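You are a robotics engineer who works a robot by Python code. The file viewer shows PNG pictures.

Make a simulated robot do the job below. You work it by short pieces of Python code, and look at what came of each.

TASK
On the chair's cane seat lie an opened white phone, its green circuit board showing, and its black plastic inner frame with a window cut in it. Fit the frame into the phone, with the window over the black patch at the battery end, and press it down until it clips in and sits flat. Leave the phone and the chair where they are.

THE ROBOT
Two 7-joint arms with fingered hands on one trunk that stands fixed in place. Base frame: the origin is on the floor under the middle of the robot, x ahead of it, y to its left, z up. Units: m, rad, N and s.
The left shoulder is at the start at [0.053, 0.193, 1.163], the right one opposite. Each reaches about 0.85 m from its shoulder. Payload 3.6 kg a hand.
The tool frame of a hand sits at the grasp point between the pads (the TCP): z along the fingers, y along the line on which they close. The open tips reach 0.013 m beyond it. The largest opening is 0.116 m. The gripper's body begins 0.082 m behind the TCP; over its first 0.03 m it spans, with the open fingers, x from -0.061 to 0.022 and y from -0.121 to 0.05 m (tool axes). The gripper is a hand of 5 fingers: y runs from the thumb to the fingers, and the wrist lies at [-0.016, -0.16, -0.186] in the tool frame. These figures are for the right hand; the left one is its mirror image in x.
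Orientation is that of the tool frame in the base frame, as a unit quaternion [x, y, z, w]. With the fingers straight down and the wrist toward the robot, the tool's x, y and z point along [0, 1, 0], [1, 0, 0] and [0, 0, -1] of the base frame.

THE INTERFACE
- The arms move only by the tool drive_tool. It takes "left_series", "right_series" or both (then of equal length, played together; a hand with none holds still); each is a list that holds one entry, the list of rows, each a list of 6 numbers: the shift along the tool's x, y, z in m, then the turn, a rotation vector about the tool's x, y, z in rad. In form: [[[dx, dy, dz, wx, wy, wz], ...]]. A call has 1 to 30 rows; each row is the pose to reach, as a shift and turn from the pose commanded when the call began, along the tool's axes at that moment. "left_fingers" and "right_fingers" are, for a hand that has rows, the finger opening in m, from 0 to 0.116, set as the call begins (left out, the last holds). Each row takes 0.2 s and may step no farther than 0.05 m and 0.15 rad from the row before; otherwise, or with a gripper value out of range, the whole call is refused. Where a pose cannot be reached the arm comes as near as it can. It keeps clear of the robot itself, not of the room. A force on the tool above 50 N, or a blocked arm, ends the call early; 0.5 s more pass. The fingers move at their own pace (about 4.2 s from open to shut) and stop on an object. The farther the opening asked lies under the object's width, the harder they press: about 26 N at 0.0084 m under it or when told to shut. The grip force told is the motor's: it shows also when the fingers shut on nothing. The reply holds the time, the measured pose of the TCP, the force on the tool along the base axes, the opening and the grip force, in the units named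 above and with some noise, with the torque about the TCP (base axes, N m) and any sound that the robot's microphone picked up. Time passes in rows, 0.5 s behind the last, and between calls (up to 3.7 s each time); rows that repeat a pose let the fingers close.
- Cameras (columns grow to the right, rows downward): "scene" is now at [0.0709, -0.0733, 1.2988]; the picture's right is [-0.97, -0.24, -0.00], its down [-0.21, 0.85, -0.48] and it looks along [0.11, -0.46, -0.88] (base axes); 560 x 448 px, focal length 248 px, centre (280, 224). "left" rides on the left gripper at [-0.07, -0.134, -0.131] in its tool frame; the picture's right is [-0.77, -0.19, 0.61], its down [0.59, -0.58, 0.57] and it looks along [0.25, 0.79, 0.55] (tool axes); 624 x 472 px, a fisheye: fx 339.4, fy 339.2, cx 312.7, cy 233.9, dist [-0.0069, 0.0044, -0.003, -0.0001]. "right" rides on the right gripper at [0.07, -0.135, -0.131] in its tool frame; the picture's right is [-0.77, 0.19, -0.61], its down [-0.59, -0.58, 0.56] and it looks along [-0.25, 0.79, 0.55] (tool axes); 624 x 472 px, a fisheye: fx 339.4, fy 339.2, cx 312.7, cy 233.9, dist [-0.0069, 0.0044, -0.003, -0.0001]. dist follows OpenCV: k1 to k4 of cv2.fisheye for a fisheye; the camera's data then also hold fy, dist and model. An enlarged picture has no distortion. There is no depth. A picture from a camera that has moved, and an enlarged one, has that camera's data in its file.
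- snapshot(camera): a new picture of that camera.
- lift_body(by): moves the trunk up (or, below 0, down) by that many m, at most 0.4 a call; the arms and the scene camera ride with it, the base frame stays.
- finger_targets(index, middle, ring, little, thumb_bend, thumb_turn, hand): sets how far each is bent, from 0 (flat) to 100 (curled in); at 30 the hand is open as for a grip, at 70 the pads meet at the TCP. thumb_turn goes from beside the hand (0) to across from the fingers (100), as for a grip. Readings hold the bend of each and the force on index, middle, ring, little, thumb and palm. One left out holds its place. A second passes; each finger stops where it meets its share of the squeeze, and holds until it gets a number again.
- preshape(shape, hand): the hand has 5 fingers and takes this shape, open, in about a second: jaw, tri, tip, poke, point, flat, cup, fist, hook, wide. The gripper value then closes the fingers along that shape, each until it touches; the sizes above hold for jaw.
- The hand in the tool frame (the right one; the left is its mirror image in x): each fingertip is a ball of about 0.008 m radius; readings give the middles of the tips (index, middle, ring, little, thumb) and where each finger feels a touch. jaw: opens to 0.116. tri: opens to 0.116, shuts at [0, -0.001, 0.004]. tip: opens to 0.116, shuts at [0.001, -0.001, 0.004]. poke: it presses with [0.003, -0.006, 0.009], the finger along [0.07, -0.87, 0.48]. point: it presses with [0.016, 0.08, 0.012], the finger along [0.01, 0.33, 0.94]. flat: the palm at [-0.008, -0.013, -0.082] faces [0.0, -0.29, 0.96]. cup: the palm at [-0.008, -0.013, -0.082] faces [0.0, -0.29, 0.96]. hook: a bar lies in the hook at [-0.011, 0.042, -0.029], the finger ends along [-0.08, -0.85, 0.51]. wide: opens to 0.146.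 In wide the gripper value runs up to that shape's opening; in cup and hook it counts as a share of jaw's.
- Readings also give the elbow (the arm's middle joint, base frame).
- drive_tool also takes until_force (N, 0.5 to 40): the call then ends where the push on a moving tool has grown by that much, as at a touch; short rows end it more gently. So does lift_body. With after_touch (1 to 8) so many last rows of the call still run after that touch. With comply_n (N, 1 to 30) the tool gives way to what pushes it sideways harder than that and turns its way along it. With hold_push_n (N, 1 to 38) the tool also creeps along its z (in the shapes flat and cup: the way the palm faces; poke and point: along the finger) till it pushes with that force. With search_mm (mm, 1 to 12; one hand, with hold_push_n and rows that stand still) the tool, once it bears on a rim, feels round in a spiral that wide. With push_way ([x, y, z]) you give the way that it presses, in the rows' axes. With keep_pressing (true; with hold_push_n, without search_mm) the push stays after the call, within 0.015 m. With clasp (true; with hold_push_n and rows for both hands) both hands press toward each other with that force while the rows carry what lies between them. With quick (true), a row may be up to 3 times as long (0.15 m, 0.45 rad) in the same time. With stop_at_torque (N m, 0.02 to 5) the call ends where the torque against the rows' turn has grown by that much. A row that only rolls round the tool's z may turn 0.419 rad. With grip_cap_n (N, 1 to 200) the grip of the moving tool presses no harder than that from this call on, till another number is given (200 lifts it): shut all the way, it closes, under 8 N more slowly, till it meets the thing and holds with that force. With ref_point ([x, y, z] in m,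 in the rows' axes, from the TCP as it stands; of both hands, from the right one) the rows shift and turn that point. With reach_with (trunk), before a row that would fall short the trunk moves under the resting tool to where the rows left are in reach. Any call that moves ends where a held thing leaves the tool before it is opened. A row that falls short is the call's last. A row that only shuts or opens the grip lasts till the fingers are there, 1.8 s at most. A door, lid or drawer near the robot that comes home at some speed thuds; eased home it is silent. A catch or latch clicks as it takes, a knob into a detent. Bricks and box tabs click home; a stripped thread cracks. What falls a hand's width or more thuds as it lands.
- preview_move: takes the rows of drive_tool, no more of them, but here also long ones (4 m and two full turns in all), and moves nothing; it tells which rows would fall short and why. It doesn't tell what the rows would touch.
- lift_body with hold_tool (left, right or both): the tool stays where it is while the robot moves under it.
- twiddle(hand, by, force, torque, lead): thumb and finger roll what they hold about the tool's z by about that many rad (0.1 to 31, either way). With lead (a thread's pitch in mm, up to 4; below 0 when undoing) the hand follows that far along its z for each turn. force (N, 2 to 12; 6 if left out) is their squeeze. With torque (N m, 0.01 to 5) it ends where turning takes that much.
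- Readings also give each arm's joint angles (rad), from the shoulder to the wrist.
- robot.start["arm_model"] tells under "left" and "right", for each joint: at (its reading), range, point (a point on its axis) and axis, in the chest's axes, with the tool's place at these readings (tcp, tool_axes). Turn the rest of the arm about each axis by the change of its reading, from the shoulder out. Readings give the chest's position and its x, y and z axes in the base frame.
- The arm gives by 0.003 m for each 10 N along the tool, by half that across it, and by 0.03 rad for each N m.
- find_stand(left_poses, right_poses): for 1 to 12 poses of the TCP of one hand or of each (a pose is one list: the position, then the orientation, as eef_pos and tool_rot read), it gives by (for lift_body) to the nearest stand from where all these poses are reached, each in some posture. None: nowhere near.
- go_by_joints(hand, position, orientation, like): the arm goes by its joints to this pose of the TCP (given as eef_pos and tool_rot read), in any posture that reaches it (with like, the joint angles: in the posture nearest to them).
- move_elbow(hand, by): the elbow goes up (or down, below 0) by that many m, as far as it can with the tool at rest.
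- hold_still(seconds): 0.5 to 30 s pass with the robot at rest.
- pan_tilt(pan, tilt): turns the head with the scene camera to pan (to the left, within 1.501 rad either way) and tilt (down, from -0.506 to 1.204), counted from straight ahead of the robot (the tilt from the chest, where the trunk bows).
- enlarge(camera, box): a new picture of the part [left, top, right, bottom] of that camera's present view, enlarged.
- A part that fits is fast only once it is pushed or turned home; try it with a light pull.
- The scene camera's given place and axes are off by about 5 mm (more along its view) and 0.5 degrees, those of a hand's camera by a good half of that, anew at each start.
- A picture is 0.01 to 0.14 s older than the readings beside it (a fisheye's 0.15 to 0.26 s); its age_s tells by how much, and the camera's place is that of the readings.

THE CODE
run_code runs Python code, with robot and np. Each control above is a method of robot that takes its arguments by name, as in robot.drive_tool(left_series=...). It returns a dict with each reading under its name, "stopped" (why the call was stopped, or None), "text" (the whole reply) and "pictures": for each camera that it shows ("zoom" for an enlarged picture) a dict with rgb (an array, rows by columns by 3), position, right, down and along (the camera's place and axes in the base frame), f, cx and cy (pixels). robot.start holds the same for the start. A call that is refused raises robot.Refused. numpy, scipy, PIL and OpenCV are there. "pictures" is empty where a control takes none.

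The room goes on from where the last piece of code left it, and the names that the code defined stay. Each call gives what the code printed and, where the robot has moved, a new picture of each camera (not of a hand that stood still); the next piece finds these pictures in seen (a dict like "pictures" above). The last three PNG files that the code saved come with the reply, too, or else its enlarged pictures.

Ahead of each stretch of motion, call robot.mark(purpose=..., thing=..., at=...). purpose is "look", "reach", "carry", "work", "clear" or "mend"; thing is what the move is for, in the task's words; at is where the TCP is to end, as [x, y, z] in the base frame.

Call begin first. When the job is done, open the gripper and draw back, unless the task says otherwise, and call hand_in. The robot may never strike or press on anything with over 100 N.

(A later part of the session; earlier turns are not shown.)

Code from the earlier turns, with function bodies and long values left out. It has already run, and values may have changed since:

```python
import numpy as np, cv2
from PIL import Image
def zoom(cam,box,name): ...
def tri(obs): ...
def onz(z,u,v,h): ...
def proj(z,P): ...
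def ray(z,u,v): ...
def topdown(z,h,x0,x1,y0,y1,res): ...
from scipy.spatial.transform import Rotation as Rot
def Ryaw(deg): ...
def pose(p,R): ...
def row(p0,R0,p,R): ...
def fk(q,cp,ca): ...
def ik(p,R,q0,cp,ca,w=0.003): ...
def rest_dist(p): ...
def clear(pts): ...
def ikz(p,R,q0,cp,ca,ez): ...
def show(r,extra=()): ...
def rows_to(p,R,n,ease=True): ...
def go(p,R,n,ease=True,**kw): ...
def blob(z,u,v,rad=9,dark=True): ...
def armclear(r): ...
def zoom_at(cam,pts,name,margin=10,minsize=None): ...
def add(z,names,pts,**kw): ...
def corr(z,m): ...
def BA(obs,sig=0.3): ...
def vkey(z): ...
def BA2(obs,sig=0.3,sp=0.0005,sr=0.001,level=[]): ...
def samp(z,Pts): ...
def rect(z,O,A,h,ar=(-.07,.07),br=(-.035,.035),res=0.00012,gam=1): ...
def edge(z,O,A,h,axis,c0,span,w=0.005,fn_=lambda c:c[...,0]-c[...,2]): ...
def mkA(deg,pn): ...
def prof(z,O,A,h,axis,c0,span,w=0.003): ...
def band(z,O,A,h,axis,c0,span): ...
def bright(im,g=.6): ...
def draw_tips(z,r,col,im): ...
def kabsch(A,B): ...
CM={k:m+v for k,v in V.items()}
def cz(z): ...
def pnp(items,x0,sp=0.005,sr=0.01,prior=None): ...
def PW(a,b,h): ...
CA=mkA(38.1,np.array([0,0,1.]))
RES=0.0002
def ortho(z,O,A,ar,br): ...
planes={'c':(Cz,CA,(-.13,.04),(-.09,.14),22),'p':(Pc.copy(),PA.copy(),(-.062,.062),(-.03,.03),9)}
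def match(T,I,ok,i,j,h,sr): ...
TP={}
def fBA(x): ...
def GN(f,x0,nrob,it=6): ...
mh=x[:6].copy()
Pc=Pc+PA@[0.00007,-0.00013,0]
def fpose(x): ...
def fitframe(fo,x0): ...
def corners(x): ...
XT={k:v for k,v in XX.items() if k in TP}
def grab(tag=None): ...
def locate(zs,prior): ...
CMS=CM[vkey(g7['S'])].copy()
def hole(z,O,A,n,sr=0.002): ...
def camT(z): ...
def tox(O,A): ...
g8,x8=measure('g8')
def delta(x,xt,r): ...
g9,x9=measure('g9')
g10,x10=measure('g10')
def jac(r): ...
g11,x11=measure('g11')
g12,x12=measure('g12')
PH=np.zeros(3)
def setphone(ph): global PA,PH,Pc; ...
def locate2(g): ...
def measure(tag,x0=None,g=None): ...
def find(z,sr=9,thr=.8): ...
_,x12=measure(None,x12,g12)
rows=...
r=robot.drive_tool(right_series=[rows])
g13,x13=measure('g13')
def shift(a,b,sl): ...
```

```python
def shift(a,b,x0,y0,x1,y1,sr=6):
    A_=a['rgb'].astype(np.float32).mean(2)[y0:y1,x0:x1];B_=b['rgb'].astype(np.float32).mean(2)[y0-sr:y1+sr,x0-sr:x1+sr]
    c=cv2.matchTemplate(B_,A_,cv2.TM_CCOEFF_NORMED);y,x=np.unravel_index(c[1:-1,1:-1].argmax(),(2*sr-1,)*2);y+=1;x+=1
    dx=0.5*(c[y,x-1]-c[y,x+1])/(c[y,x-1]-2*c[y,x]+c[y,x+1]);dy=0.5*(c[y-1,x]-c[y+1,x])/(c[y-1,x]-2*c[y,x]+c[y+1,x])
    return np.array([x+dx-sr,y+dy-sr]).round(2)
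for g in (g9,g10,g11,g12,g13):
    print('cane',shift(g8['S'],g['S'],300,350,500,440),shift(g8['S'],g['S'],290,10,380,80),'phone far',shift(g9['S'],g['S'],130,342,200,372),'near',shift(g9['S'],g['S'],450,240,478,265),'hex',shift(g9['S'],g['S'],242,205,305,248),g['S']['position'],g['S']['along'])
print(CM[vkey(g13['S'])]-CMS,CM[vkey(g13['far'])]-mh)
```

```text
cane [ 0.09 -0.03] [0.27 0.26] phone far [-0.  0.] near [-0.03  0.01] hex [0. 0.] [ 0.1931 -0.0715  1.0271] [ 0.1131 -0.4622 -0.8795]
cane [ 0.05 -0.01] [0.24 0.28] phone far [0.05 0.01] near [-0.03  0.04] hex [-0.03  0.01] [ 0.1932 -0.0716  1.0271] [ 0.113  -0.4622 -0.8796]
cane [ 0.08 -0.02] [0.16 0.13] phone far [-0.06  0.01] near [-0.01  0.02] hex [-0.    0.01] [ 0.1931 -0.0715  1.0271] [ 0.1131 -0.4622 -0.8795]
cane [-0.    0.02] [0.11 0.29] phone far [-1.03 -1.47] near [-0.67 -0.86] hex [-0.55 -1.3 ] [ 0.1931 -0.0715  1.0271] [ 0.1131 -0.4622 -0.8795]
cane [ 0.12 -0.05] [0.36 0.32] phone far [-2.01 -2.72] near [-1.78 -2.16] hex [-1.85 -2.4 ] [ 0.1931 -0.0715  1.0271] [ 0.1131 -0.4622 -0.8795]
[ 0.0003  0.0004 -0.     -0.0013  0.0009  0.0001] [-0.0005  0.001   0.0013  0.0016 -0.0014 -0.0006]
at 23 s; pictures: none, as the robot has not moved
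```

```python
setphone([0.0002,-0.00115,0])
_,x13=measure(None,np.array([0,-.0005,-.0005,0,0,0]),g13)
z=zoom('right',[222,340,300,418],'t1.png');z2_=zoom('right',[262,222,330,290],'t2.png');z3_=zoom('right',[275,375,335,435],'t3.png')
Image.fromarray(np.hstack([bright(q['rgb']) for q in (z,z2_,z3_)])).save('t3.png')
```

```text
phone moved mm [ 0.09 -1.23] deg -0.02 [('p', 16, 0.18), ('c', 1, 3.77), ('p', 21, 0.5), ('c', 1, 2.62), ('c', 48, 0.7), ('p', 21, 0.5), ('c', 23, 0.93), ('p', 6, 0.22), ('c', 22, 0.35), ('p', 2, 0.45), ('c', 19, 0.52), ('p', 26, 0.24)]
['h0', 'h4', 'h3', 'h3', 'h0', 'h2', 'h3', 'h4', 'h5', 'led']
a,b,h mm [-0.09 -0.53 -0.46] roll,pitch,yaw deg [ 0.79  0.07 -0.09] sd [0.03 0.04 0.05] res mm [ 0.06  0.03  0.04  0.02  0.05 -0.   -0.   -0.05  0.1   0.06 -0.05  0.
  0.1   0.06  0.1  -0.01 -0.03 -0.05 -0.    0.06]
[[-0.06 -0.62 -0.21]
 [-0.13 -0.62 -0.86]
 [-0.06 -0.44 -0.07]
 [-0.13 -0.43 -0.72]]
moved in hand mm [-2.69  1.74  2.85]
t1.png 2094.0 673.0 -678.5 (624, 624, 3)
t2.png 2327.8 428.8 156.9 (624, 624, 3)
t3.png 2327.8 372.7 -992.9 (624, 624, 3)
at 23 s; pictures: t1.png, t2.png, t3.png
```

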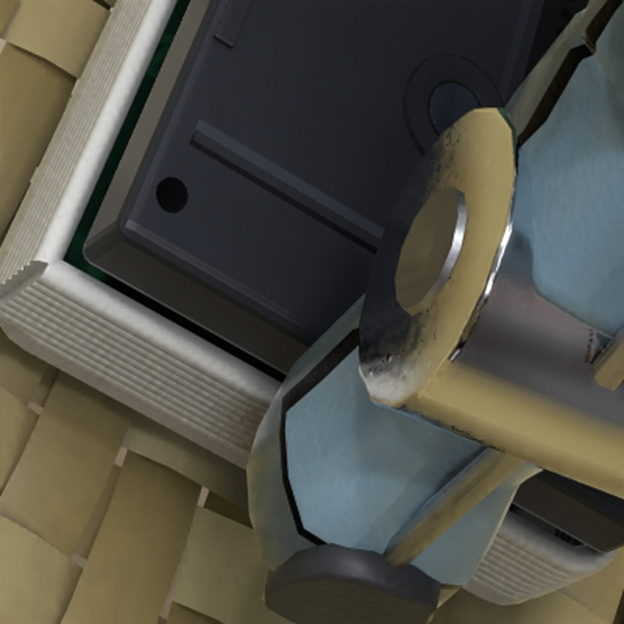

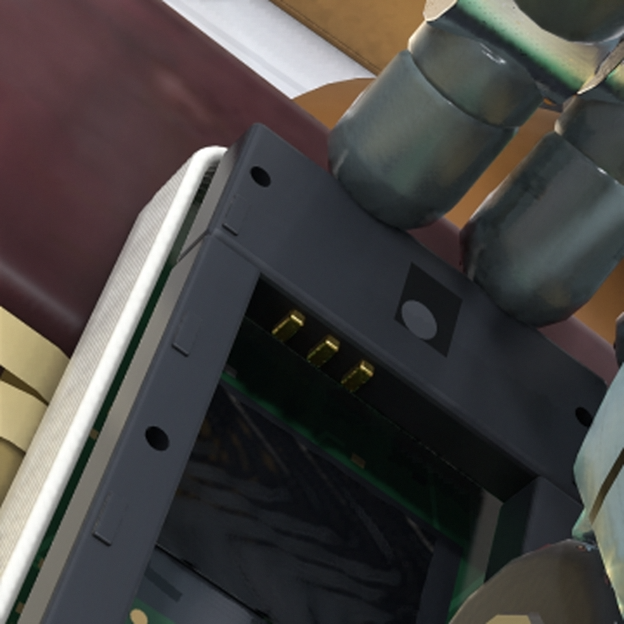

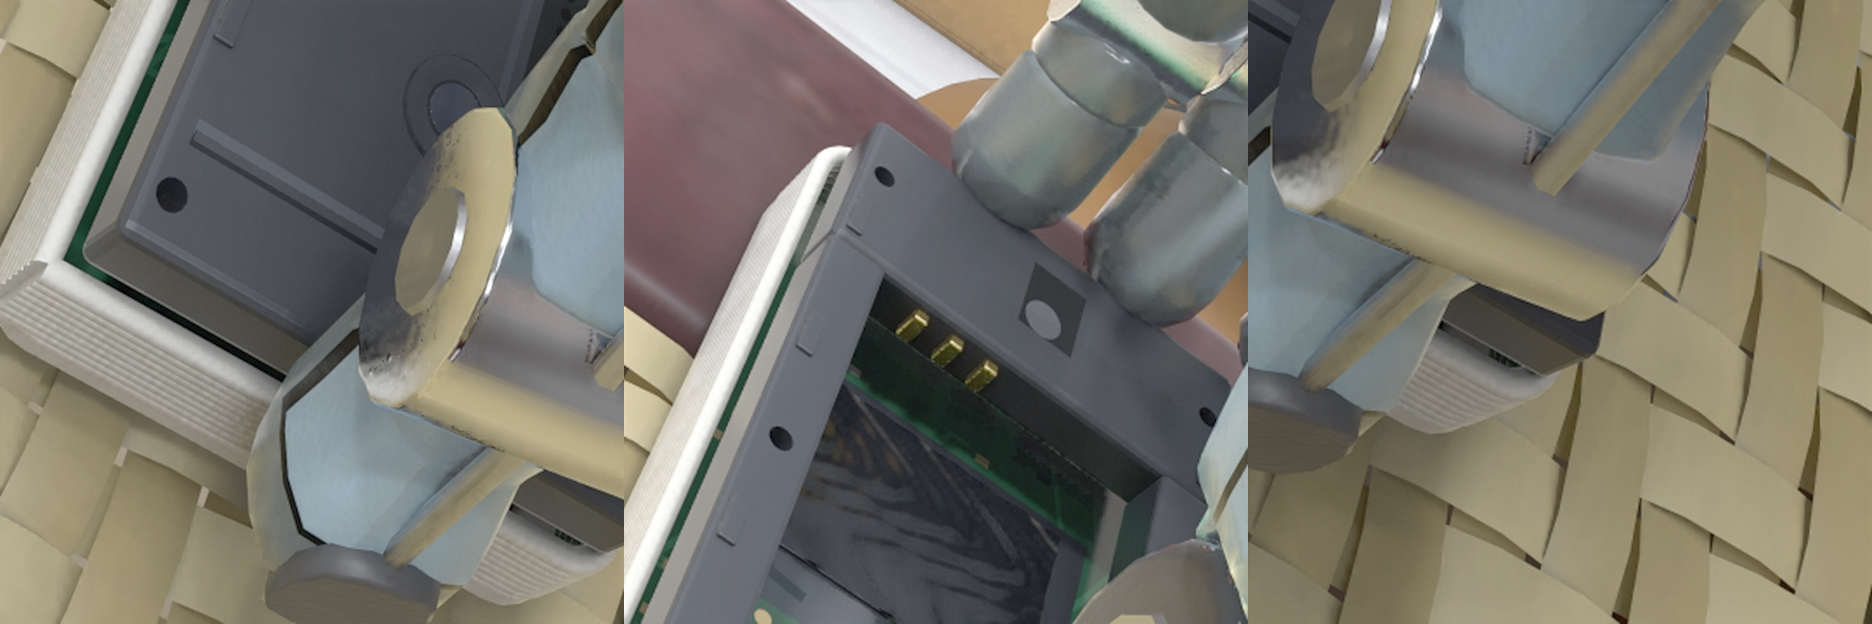

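```python
rows=[[0.0002*min(k/3,1),0,0.0005*k,0,0,0] for k in range(1,8)]
r=robot.drive_tool(right_series=[rows],until_force=2.0);show(r,['right_joint angles','right_fingertips']);r14=r
g14,x14=measure('g14')
```

```text
stopped None
time_s 24.7
right_eef_pos [0.3046, -0.6057, 0.462]
right_tool_rot [0.44, 0.898, 0.01, -0.001]
right_force [0.3, -0.4, 1.0]
right_wrist_torque [-0.02, 0.0, -0.04]
right_width 0.1129
right_gripper_force 5.0
right_finger forces [2.9, 1.3, 0.1, 0.0, 4.3, 0.1]
right_elbow [0.0894, -0.4625, 0.7449]
right_joint angles [-0.038, 0.977, 0.67, 0.735, 1.951, -1.518, -1.916]
right_fingertips [[0.0079, 0.0614, 0.0051], [-0.0105, 0.0618, 0.0048], [-0.0269, 0.0574, -0.001], [-0.0434, 0.0599, -0.0171], [-0.0001, -0.067, 0.0031]]
  * right_touch [[0.0076, 0.0567, 0.0085], [-0.0101, 0.0559, 0.0075], None, None, [0.0, -0.0608, 0.0057]]
  * right joints allow a turn about the tool's z of [0.873, 0.0]
  phone moved mm [-0.15 -2.64] deg -1.03 [('p', 4, 0.18), ('c', 1, 2.24), ('p', 4, 0.52), ('c', 46, 0.82), ('p', 4, 0.85), ('c', 23, 1.39), ('c', 22, 0.41), ('c', 10, 6.01), ('p', 28, 0.35)]
['h0', 'h4', 'h3', 'h3', 'h2', 'h3']
a,b,h mm [ 0.21  1.81 -3.61] roll,pitch,yaw deg [-2.09 -0.06  1.01] sd [0.06 0.05 0.06] res mm [ 0.01 -0.02 -0.01  0.03  0.06  0.02  0.02 -0.04 -0.   -0.    0.4   1.48]
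[[-0.21  2.8  -4.43]
 [ 0.62  2.84 -2.7 ]
 [-0.19  0.77 -4.52]
 [ 0.64  0.81 -2.79]]
moved in hand mm [ 0.77 -0.32  0.  ]
at 25 s; pictures: scene, right, g14h.png, g14s.png
```

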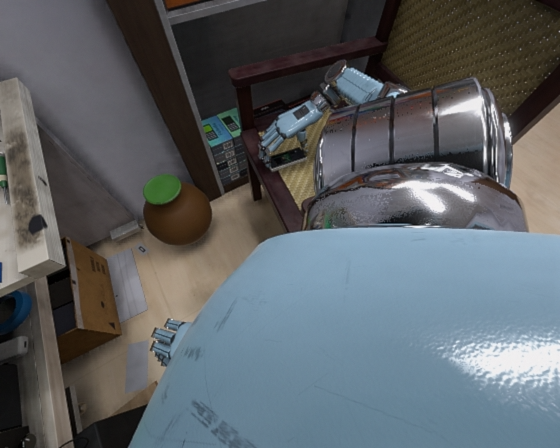

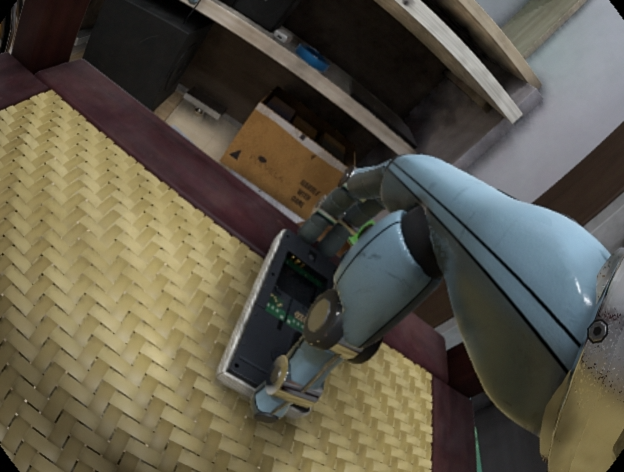

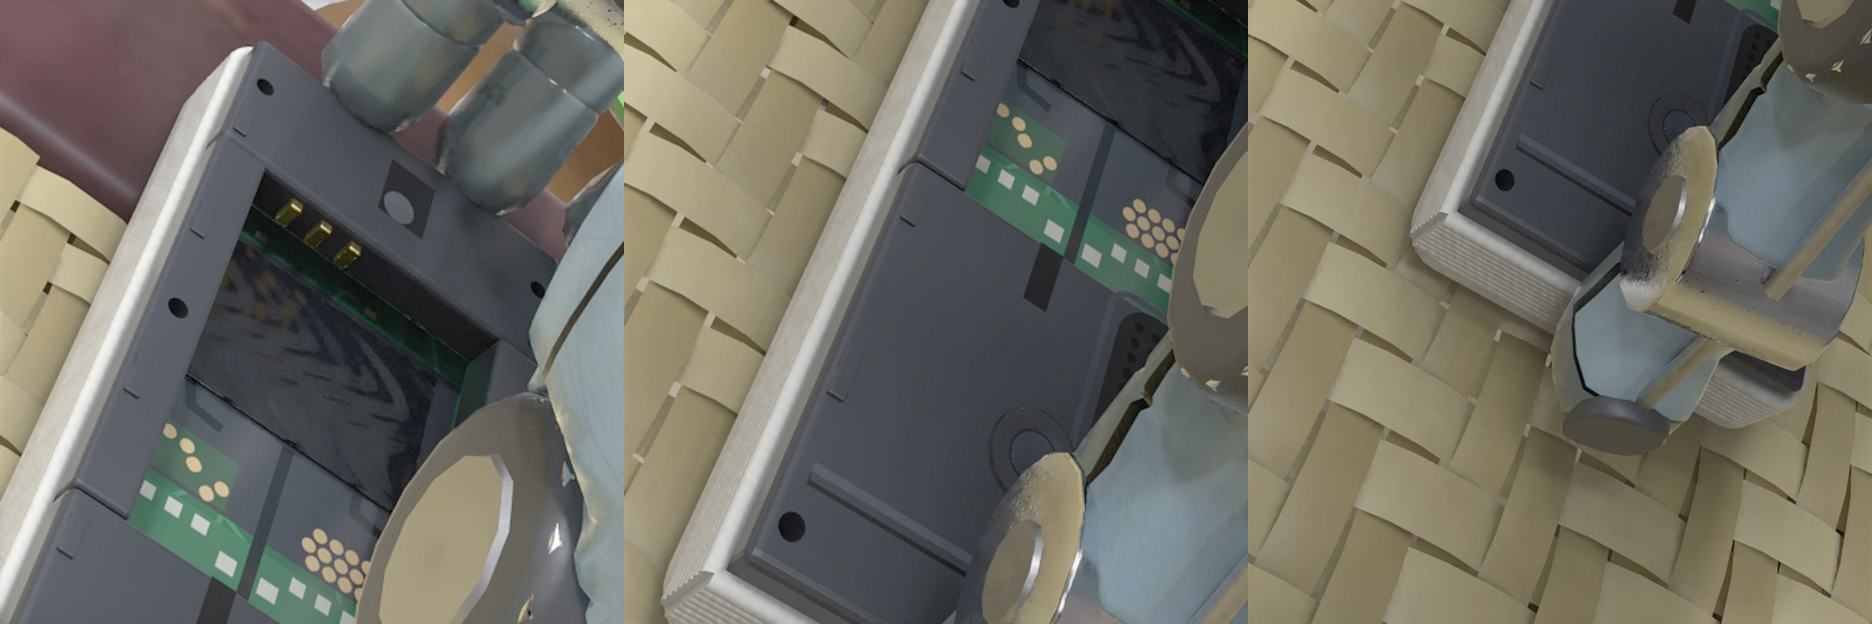

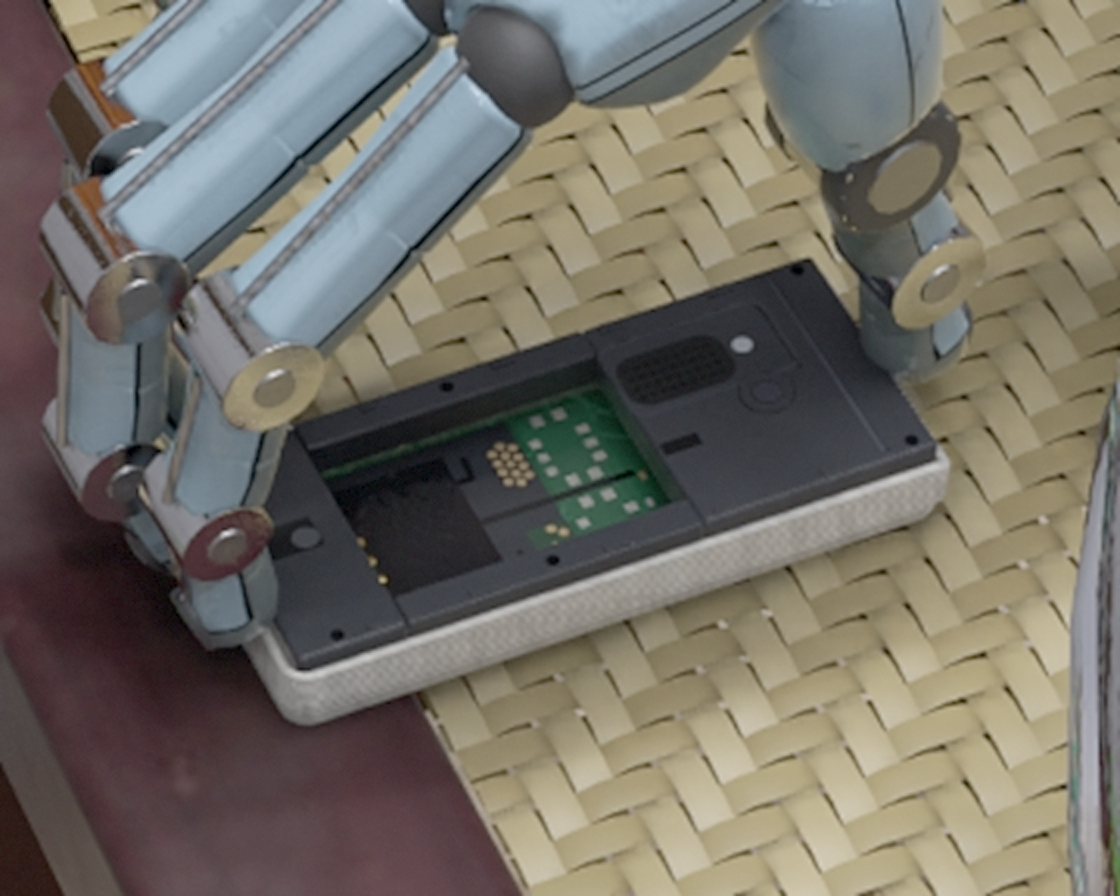

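```python
setphone([0.0,-0.0005,0])
_,x14=measure(None,np.array([0,0,-.0035,0,0,0]),g14)
robot.mark(purpose='clear',thing='black inner frame',at=[0.3035,-0.607,0.481])
rows=[[0,0,0,0,0,0],[0,0,-0.001,0,0,0],[0,0,-0.006,0,0,0],[0,-0.0005,-0.013,0,0,0],[0,-0.0015,-0.018,0,0,0]]
r=robot.drive_tool(right_series=[rows],right_fingers=0.125);show(r,['right_joint angles','right_fingertips']);r15=r
z=zoom('right',[190,215,400,425],'t1.png');Image.fromarray(bright(z['rgb'])).save('t1.png')
g15=grab('g15')
```

```text
phone moved mm [-0.18 -0.66] deg -0.09 [('p', 20, 0.18), ('c', 1, 1.83), ('p', 22, 0.54), ('c', 48, 0.73), ('p', 22, 0.37), ('c', 24, 1.37), ('p', 9, 0.22), ('c', 23, 0.32), ('p', 1, 0.8), ('c', 24, 0.7), ('p', 29, 0.24)]
['h0', 'h4', 'h3', 'h3', 'h0', 'h2', 'h3', 'h4', 'h5', 'led']
a,b,h mm [-0.17  0.14 -3.92] roll,pitch,yaw deg [ 0.21  0.12 -0.02] sd [0.03 0.03 0.05] res mm [ 0.02  0.01  0.03 -0.    0.13  0.02  0.09 -0.04  0.02  0.02 -0.    0.02
  0.05  0.33  0.07  0.06  0.01 -0.18  0.02  0.13]
[[-0.16  0.12 -3.95]
 [-0.18  0.12 -4.12]
 [-0.16  0.16 -3.71]
 [-0.18  0.16 -3.88]]
moved in hand mm [-0.57  0.24 -0.3 ]
stopped None
time_s 26.7
right_eef_pos [0.3044, -0.6085, 0.4794]
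right_tool_rot [0.44, 0.898, 0.01, 0.0]
right_force [0.3, 0.2, 0.1]
right_wrist_torque [-0.01, -0.03, -0.01]
right_width 0.1241
right_gripper_force 0.2
right_finger forces [0.0, 0.1, 0.2, 0.1, 0.0, 0.1]
right_elbow [0.0763, -0.4613, 0.754]
right_joint angles [-0.087, 0.981, 0.702, 0.808, 1.965, -1.518, -1.866]
right_fingertips [[0.0095, 0.0702, 0.0021], [-0.01, 0.0711, 0.0022], [-0.0279, 0.0705, -0.0028], [-0.0444, 0.0701, -0.0224], [-0.0002, -0.0714, 0.0017]]
  * right joints allow a turn about the tool's z of [0.873, -0.175]
t1.png 858.5 368.4 50.1 (624, 624, 3)
at 27 s; pictures: scene, right, t1.png, g15h.png, g15s.png
```

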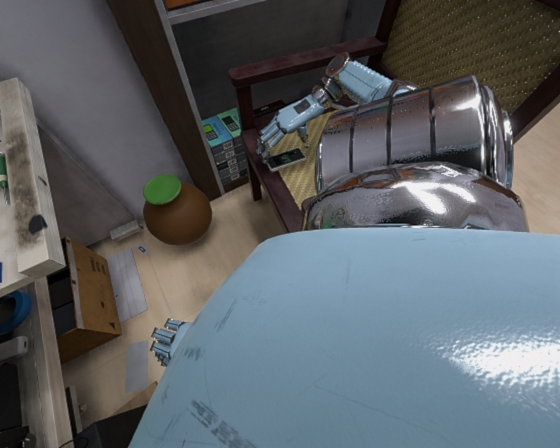

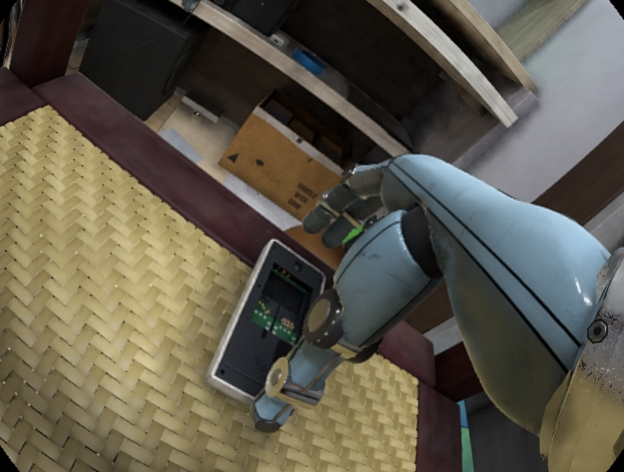

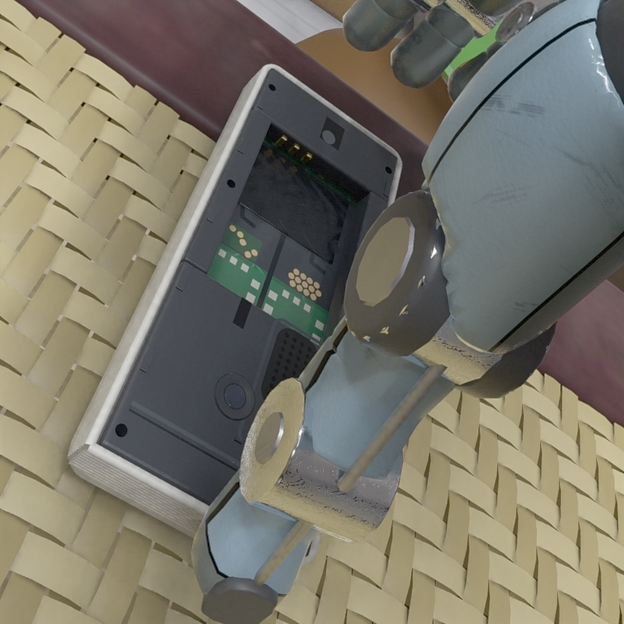

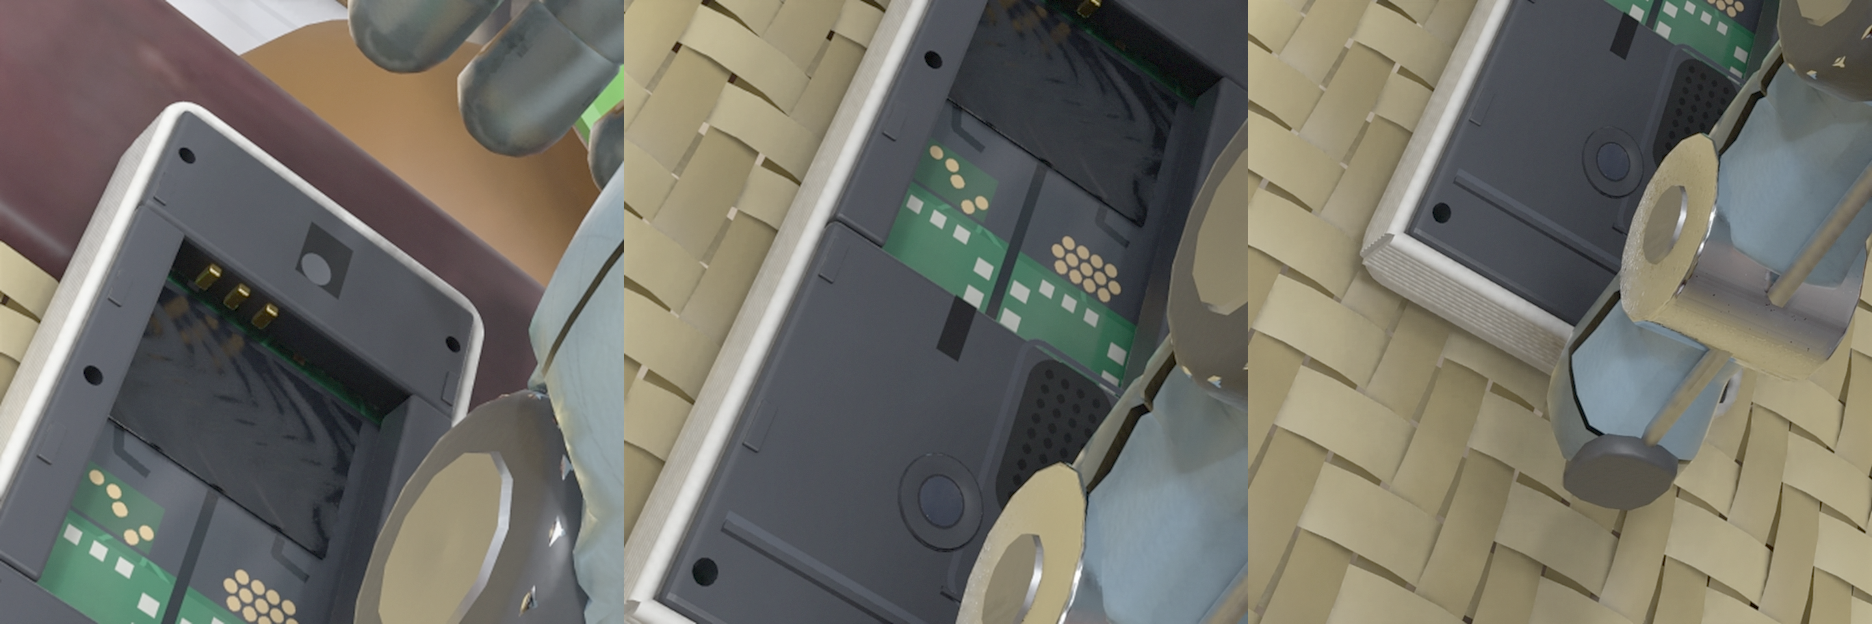

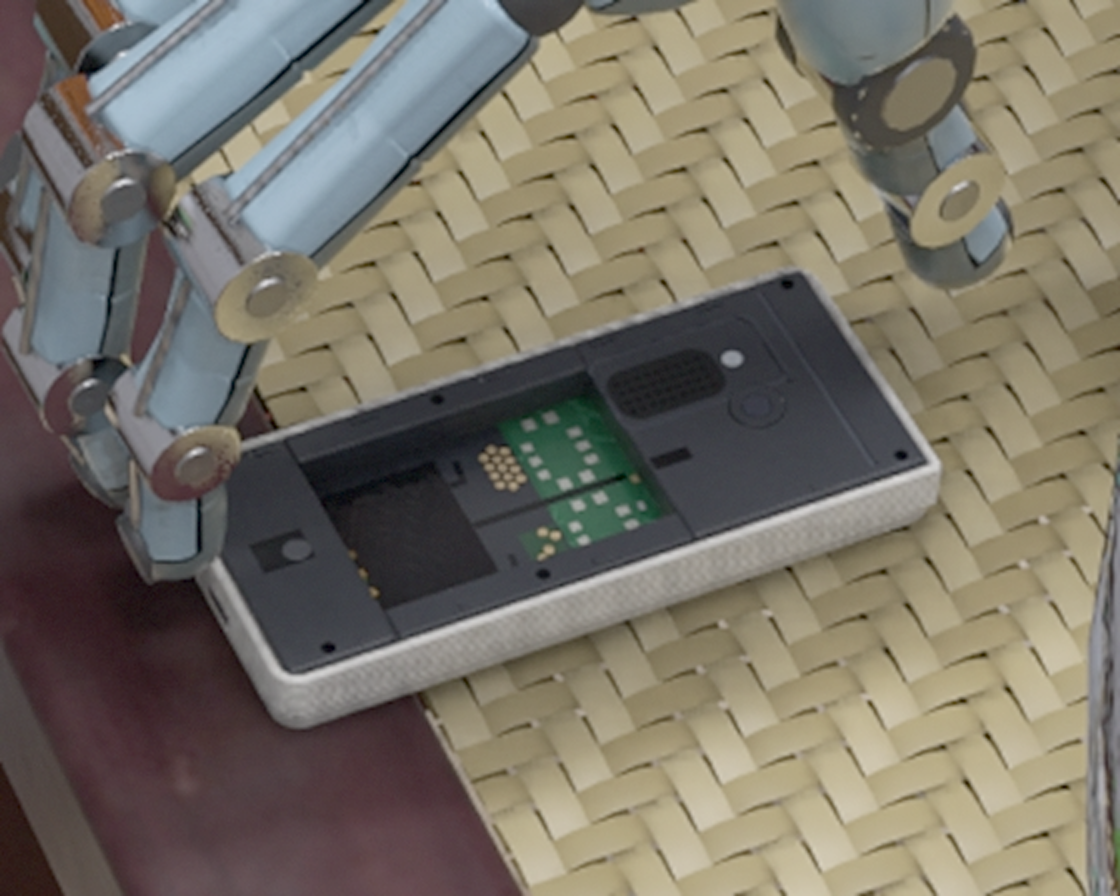

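```python
def guess_phone(g,gref,ph):
    sh=shift(gref['S'],g['S'],242,205,305,248,sr=12)
    c=corr(g['S'],CMS);Jp=np.stack([(proj(c,Pc+CA[:,i]*.001)-proj(c,Pc)) for i in range(2)],1)
    return np.r_[ph[:2]+np.linalg.solve(Jp,sh)*.001,ph[2]]
ph14=PH.copy();setphone(guess_phone(g15,g14,ph14));print(PH)
_,x15=measure(None,np.array([0,0,-.006,0,0,0]),g15);ph15=PH.copy()
def intool(r,x):
    O,A=fpose(x);Rq=Rot.from_quat(r['right_tool_rot'])
    for a in (.048,0,-.046): print('frame top at a',a,Rq.inv().apply(O+A@[a,0,.0062]-r['right_eef_pos']))
intool(r15,x15)
robot.mark(purpose='reach',thing='black inner frame',at=[0.3040,-0.607,0.477])
r=robot.drive_tool(right_series=[[[0.0005*k,0,0.0005*k,0,0,0] for k in (1,2,3)]],right_fingers=0.08,grip_cap_n=200);show(r,['right_fingertips']);r16=r
intool(r16,x15)
```

```text
[ 0.0014 -0.0005 -0.0016]
  phone moved mm [ 1.48 -0.49] deg -0.14 [('p', 11, 0.19), ('c', 2, 2.1), ('p', 28, 0.48), ('c', 2, 0.26), ('p', 3, 0.61), ('c', 45, 0.67), ('p', 28, 0.52), ('c', 25, 0.82), ('p', 18, 0.18), ('c', 21, 0.32), ('p', 11, 0.2), ('c', 34, 0.6), ('p', 34, 0.2)]
['h0', 'h1', 'h4', 'h3', 'h3', 'h0', 'h2', 'h3', 'h4', 'h5', 'led']
a,b,h mm [-0.23 -0.21 -6.56] roll,pitch,yaw deg [ 0.19 -0.01  0.13] sd [0.03 0.03 0.04] res mm [ 0.03  0.03  0.03 -0.    0.01  0.02  0.05  0.    0.02 -0.06  0.07  0.06
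 -0.05  0.01  0.04  0.07  0.11 -0.02  0.02 -0.02 -0.    0.04]
[[-0.29 -0.07 -6.48]
 [-0.18 -0.07 -6.63]
 [-0.29 -0.34 -6.5 ]
 [-0.18 -0.34 -6.65]]
moved in hand mm [-10.49   8.68  11.54]
frame top at a 0.048 [0.0009 0.048  0.0271]
frame top at a 0 [ 0.0007 -0.      0.0267]
frame top at a -0.046 [ 0.0005 -0.046   0.0264]
stopped None
time_s 28.6
right_eef_pos [0.3039, -0.6076, 0.4774]
right_tool_rot [0.44, 0.898, 0.01, -0.001]
right_force [0.4, 0.3, -0.2]
right_wrist_torque [-0.02, 0.02, 0.0]
right_width 0.0794
right_gripper_force 0.1
right_finger forces [0.0, 0.0, 0.0, 0.0, 0.1, 0.1]
right_elbow [0.0757, -0.4618, 0.753]
right_fingertips [[0.0094, 0.048, 0.0052], [-0.01, 0.0477, 0.0051], [-0.0273, 0.0487, -0.0003], [-0.0428, 0.0511, -0.0161], [-0.0002, -0.0485, 0.0056]]
  * right joints allow a turn about the tool's z of [0.873, -0.175]
frame top at a 0.048 [-0.0001  0.0479  0.025 ]
frame top at a 0 [-0.0004 -0.0001  0.0247]
frame top at a -0.046 [-0.0006 -0.0461  0.0245]
at 29 s; pictures: scene, right
```

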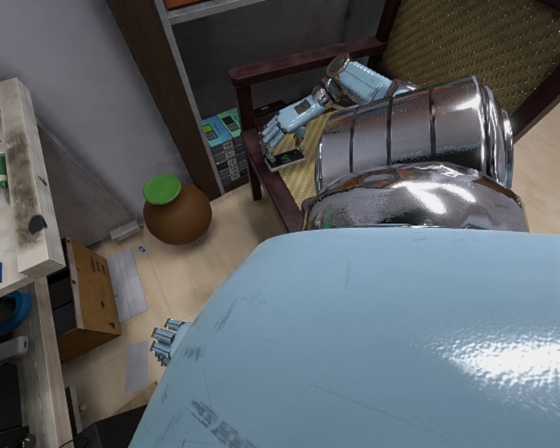

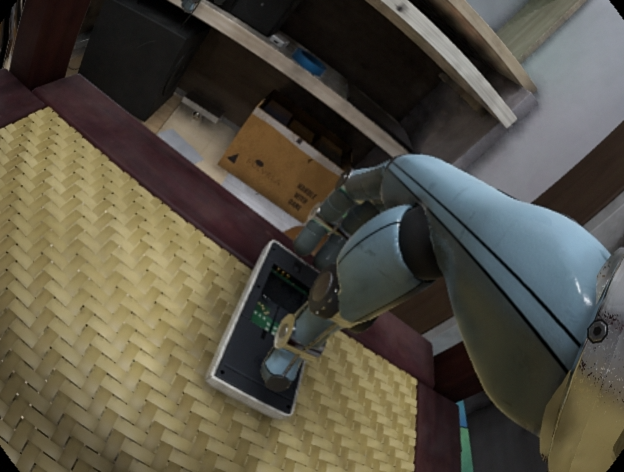

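```python
robot.mark(purpose='work',thing='black inner frame',at=[0.304,-0.6075,0.464])
dz=[0.004,0.008,0.010]+[0.010+0.001*k for k in range(1,14)]
r=robot.drive_tool(right_series=[[[0,0,float(d),0,0,0] for d in dz]],until_force=20);print(r['text']);r17=r
g17=grab('g17');setphone(guess_phone(g17,g15,ph15))
_,x17=measure(None,x15,g17)
```

```text
time_s: 32.1
left_eef_pos: [0.3592, -0.0681, 0.4565]
left_tool_rot: [0.707, 0.707, 0.0, -0.001]
left_force: [-0.2, 0.5, 0.1]
left_wrist_torque: [0.02, 0.0, -0.01]
left_width: 0.116
left_gripper_force: 0.0
left_shape: jaw
left_bend: [30.0, 30.0, 30.0, 30.0, 30.0, 98.0]
left_finger forces: [0.1, 0.1, 0.1, 0.1, 0.0, 0.0]
left_fingertips: [[-0.0096, 0.0661, 0.005], [0.0094, 0.0655, 0.0051], [0.0276, 0.0659, 0.0005], [0.0443, 0.066, -0.0208], [-0.0002, -0.0667, 0.0042]]
left_joint angles: [0.124, 0.115, -1.091, 2.08, -0.953, -1.391, 1.021]
left_elbow: [0.0661, 0.203, 0.5961]
right_eef_pos: [0.3045, -0.6061, 0.4637]
right_tool_rot: [0.441, 0.898, 0.012, 0.003]
right_force: [-0.2, -1.0, 15.5]
right_wrist_torque: [0.11, -0.21, -0.01]
right_width: 0.0798
right_gripper_force: 0.2
right_shape: wide
right_bend: [43.0, 43.0, 42.0, 42.0, 42.0, 99.0]
right_finger forces: [4.1, 5.8, 0.0, 0.0, 5.6, 0.0]
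right_fingertips: [[0.0089, 0.0471, 0.0042], [-0.0089, 0.0473, 0.0034], [-0.0273, 0.0487, -0.0003], [-0.0428, 0.0511, -0.0161], [-0.0006, -0.0495, 0.0055]]
right_touch: [[0.0124, 0.0495, 0.013], [-0.0117, 0.047, 0.0135], -, -, [0.0001, -0.0495, 0.0108]]
right_joint angles: [-0.019, 0.981, 0.674, 0.688, 1.948, -1.539, -1.946]
right_elbow: [0.0924, -0.4603, 0.7461]
right joints allow a turn about the tool's z of: [0.873, 0.0]
trunk travel left (down, up): [-0.098, 0.664]
chest position: [0.1263, -0.002, 0.9052]
chest axes: [[0.9099, 0.0007, -0.4147], [0.0002, 1.0, 0.002], [0.4147, -0.0018, 0.9099]]
head pan, tilt: [-1.332, 1.068]
heard: snap
  phone moved mm [ 1.48 -0.53] deg -0.09 [('p', 10, 0.35), ('c', 2, 2.76), ('p', 10, 0.53), ('c', 1, 0.84), ('c', 61, 0.67), ('p', 10, 0.37), ('c', 22, 1.42), ('p', 9, 0.17), ('c', 37, 0.32), ('c', 23, 1.09), ('p', 32, 0.36)]
['h0', 'h4', 'h3', 'h3', 'h0', 'h3', 'h4', 'h5', 'led']
a,b,h mm [ 0.06 -0.09 -7.77] roll,pitch,yaw deg [0.09 0.12 0.08] sd [0.03 0.03 0.06] res mm [ 0.01  0.02  0.    0.01  0.06  0.01  0.02 -0.04  0.03  0.    0.05  0.08
  0.06  0.01 -0.04 -0.04  0.    0.07]
[[ 0.03 -0.02 -7.86]
 [ 0.09 -0.02 -7.93]
 [ 0.03 -0.17 -7.61]
 [ 0.09 -0.17 -7.69]]
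moved in hand mm [ 7.91 -6.23 -7.2 ]
at 32 s; pictures: scene, right, g17h.png, g17s.png
```

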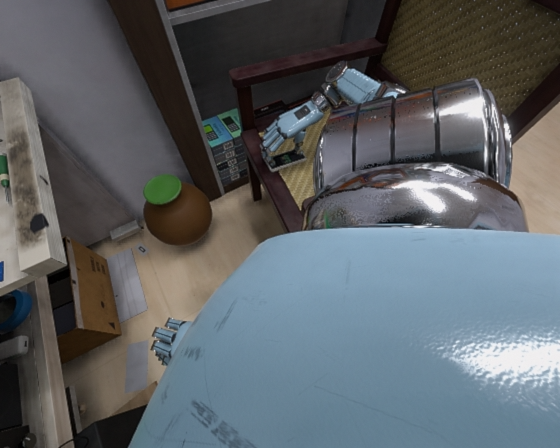

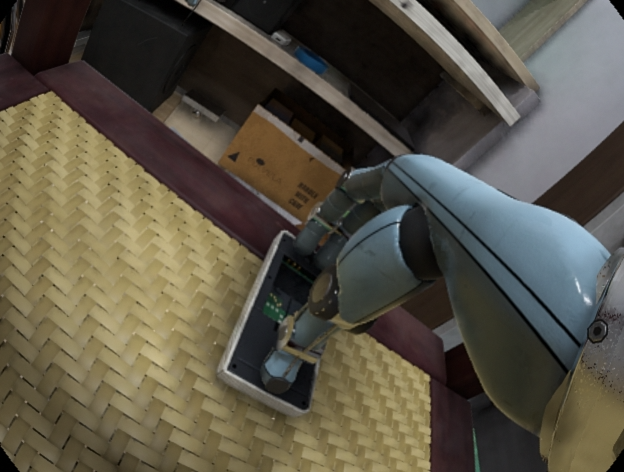

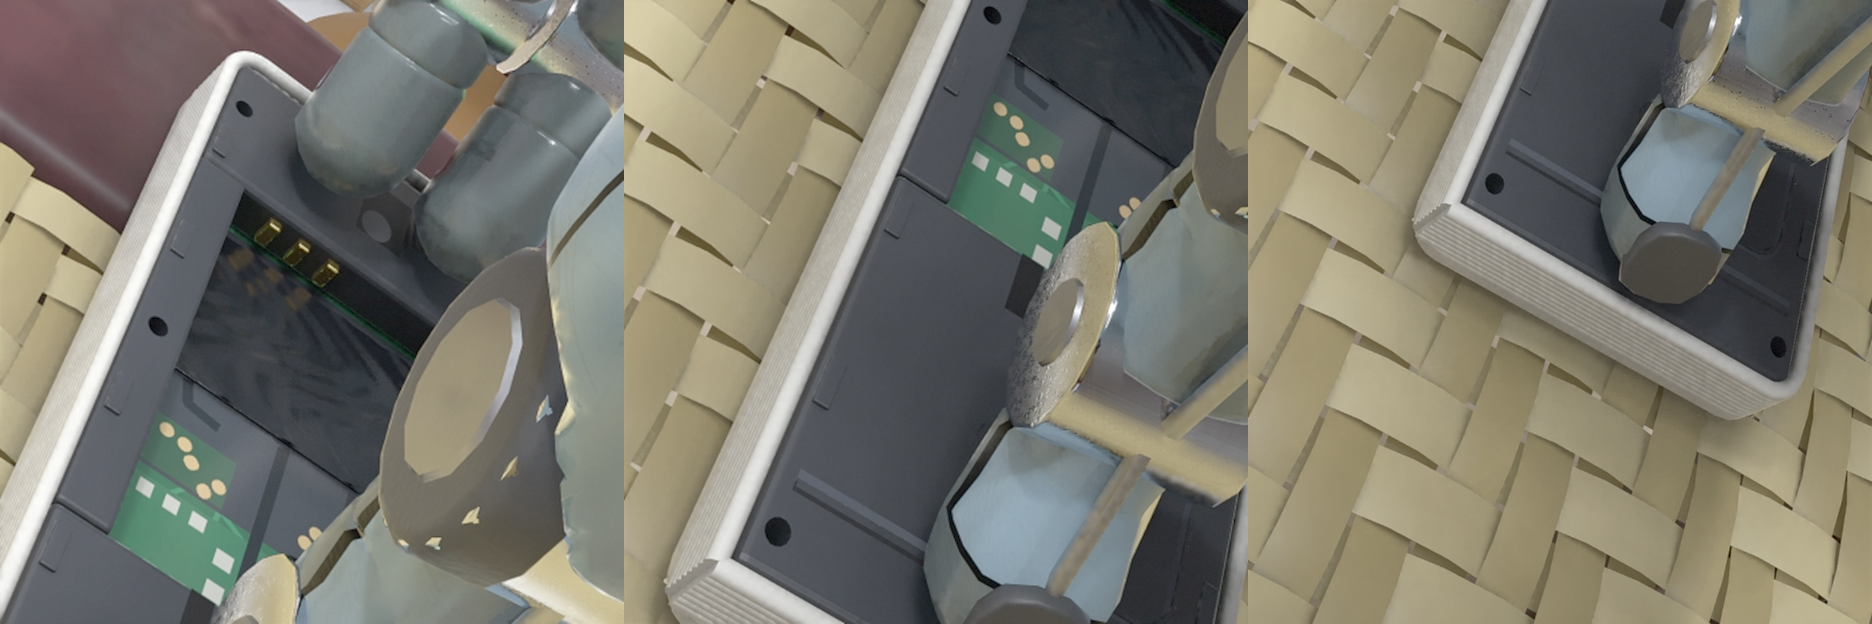

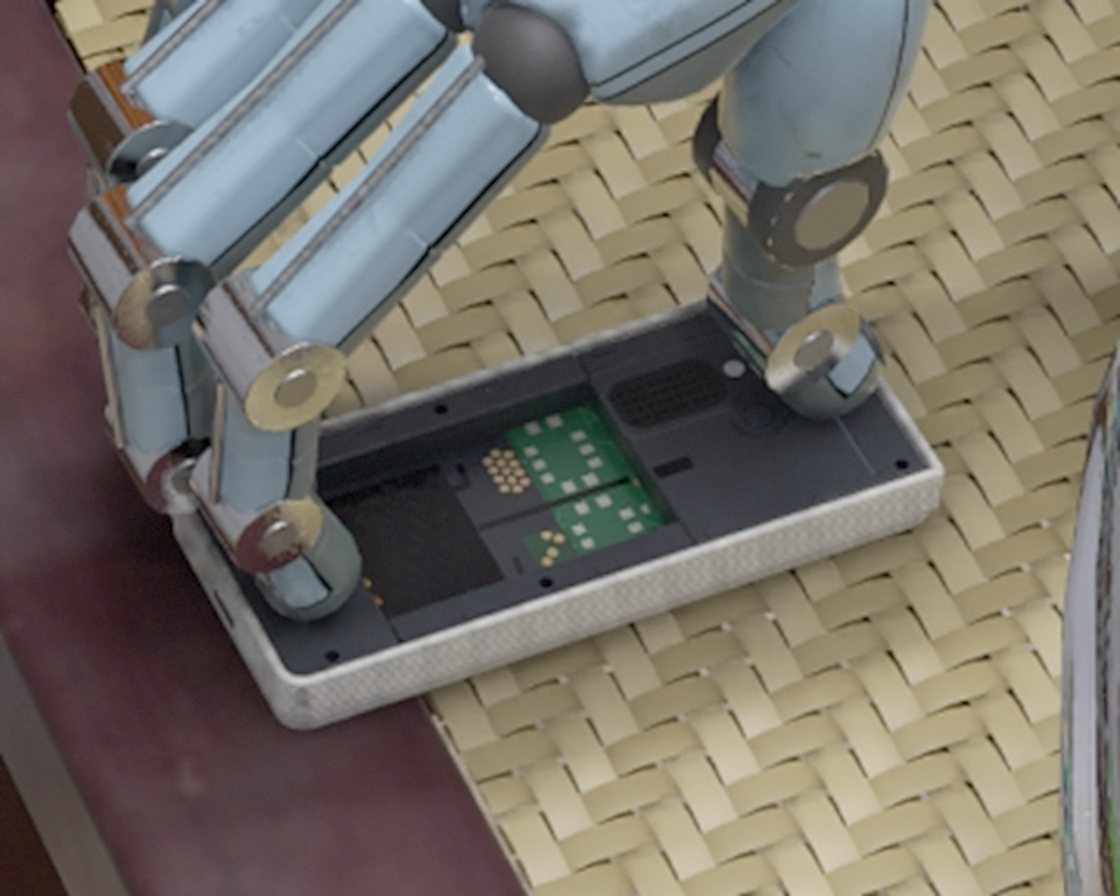

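```python
ph17=PH.copy()
rows=[[0,0,0.001*k,-0.003*k,0,0] for k in range(1,7)]
r=robot.drive_tool(right_series=[rows],until_force=11);show(r,['right_fingertips']);r18=r;print(r['text'][-120:])
g18=grab('g18')
_,x18=measure(None,x17,g18)
```

```text
stopped stopped in row 6 (right hand): the force on the tool changed by as much as was asked; the commanded pose now lies on the row's line, as far along as the tool got
time_s 33.8
right_eef_pos [0.3052, -0.6059, 0.4654]
right_tool_rot [0.439, 0.898, 0.018, 0.006]
right_force [-0.2, 0.5, 8.1]
right_wrist_torque [-0.05, -0.01, -0.08]
right_width 0.0809
right_gripper_force 0.2
right_finger forces [0.0, 3.4, 0.0, 0.0, 3.9, 0.1]
right_elbow [0.0924, -0.4603, 0.7461]
right_fingertips [[0.0089, 0.0471, 0.0043], [-0.0094, 0.0479, 0.0044], [-0.0273, 0.0487, -0.0003], [-0.0428, 0.0511, -0.0161], [-0.0006, -0.0495, 0.0055]]
  * right_touch [None, [-0.0134, 0.0476, 0.0133], None, None, [-0.0001, -0.0494, 0.0111]]
  * right joints allow a turn about the tool's z of [1.047, 0.0]
  * stopped in row 6 (right hand) the force on the tool changed by as much as was asked; the commanded pose now lies on the row's line, as far along as the tool got
on the tool changed by as much as was asked; the commanded pose now lies on the row's line, as far along as the tool got
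  phone moved mm [ 1.73 -1.41] deg 0.18 [('p', 11, 0.31), ('c', 1, 2.1), ('p', 11, 0.56), ('c', 61, 0.58), ('p', 11, 0.45), ('c', 20, 1.24), ('p', 9, 0.14), ('c', 36, 0.31), ('c', 21, 0.66), ('p', 34, 0.28)]
['h0', 'h4', 'h3', 'h3', 'h0', 'h3', 'h4', 'h5', 'led']
a,b,h mm [ 0.05 -0.08 -7.77] roll,pitch,yaw deg [ 0.2  -0.04  0.15] sd [0.03 0.04 0.06] res mm [ 0.03  0.02  0.01  0.01  0.06  0.01  0.02 -0.05  0.07  0.02  0.02  0.1
  0.1   0.   -0.04 -0.04  0.    0.09]
[[-0.01  0.07 -7.65]
 [ 0.12  0.07 -7.81]
 [-0.01 -0.24 -7.73]
 [ 0.12 -0.24 -7.9 ]]
moved in hand mm [-0.54 -0.43  0.78]
at 34 s; pictures: scene, g18h.png, g18s.png
```

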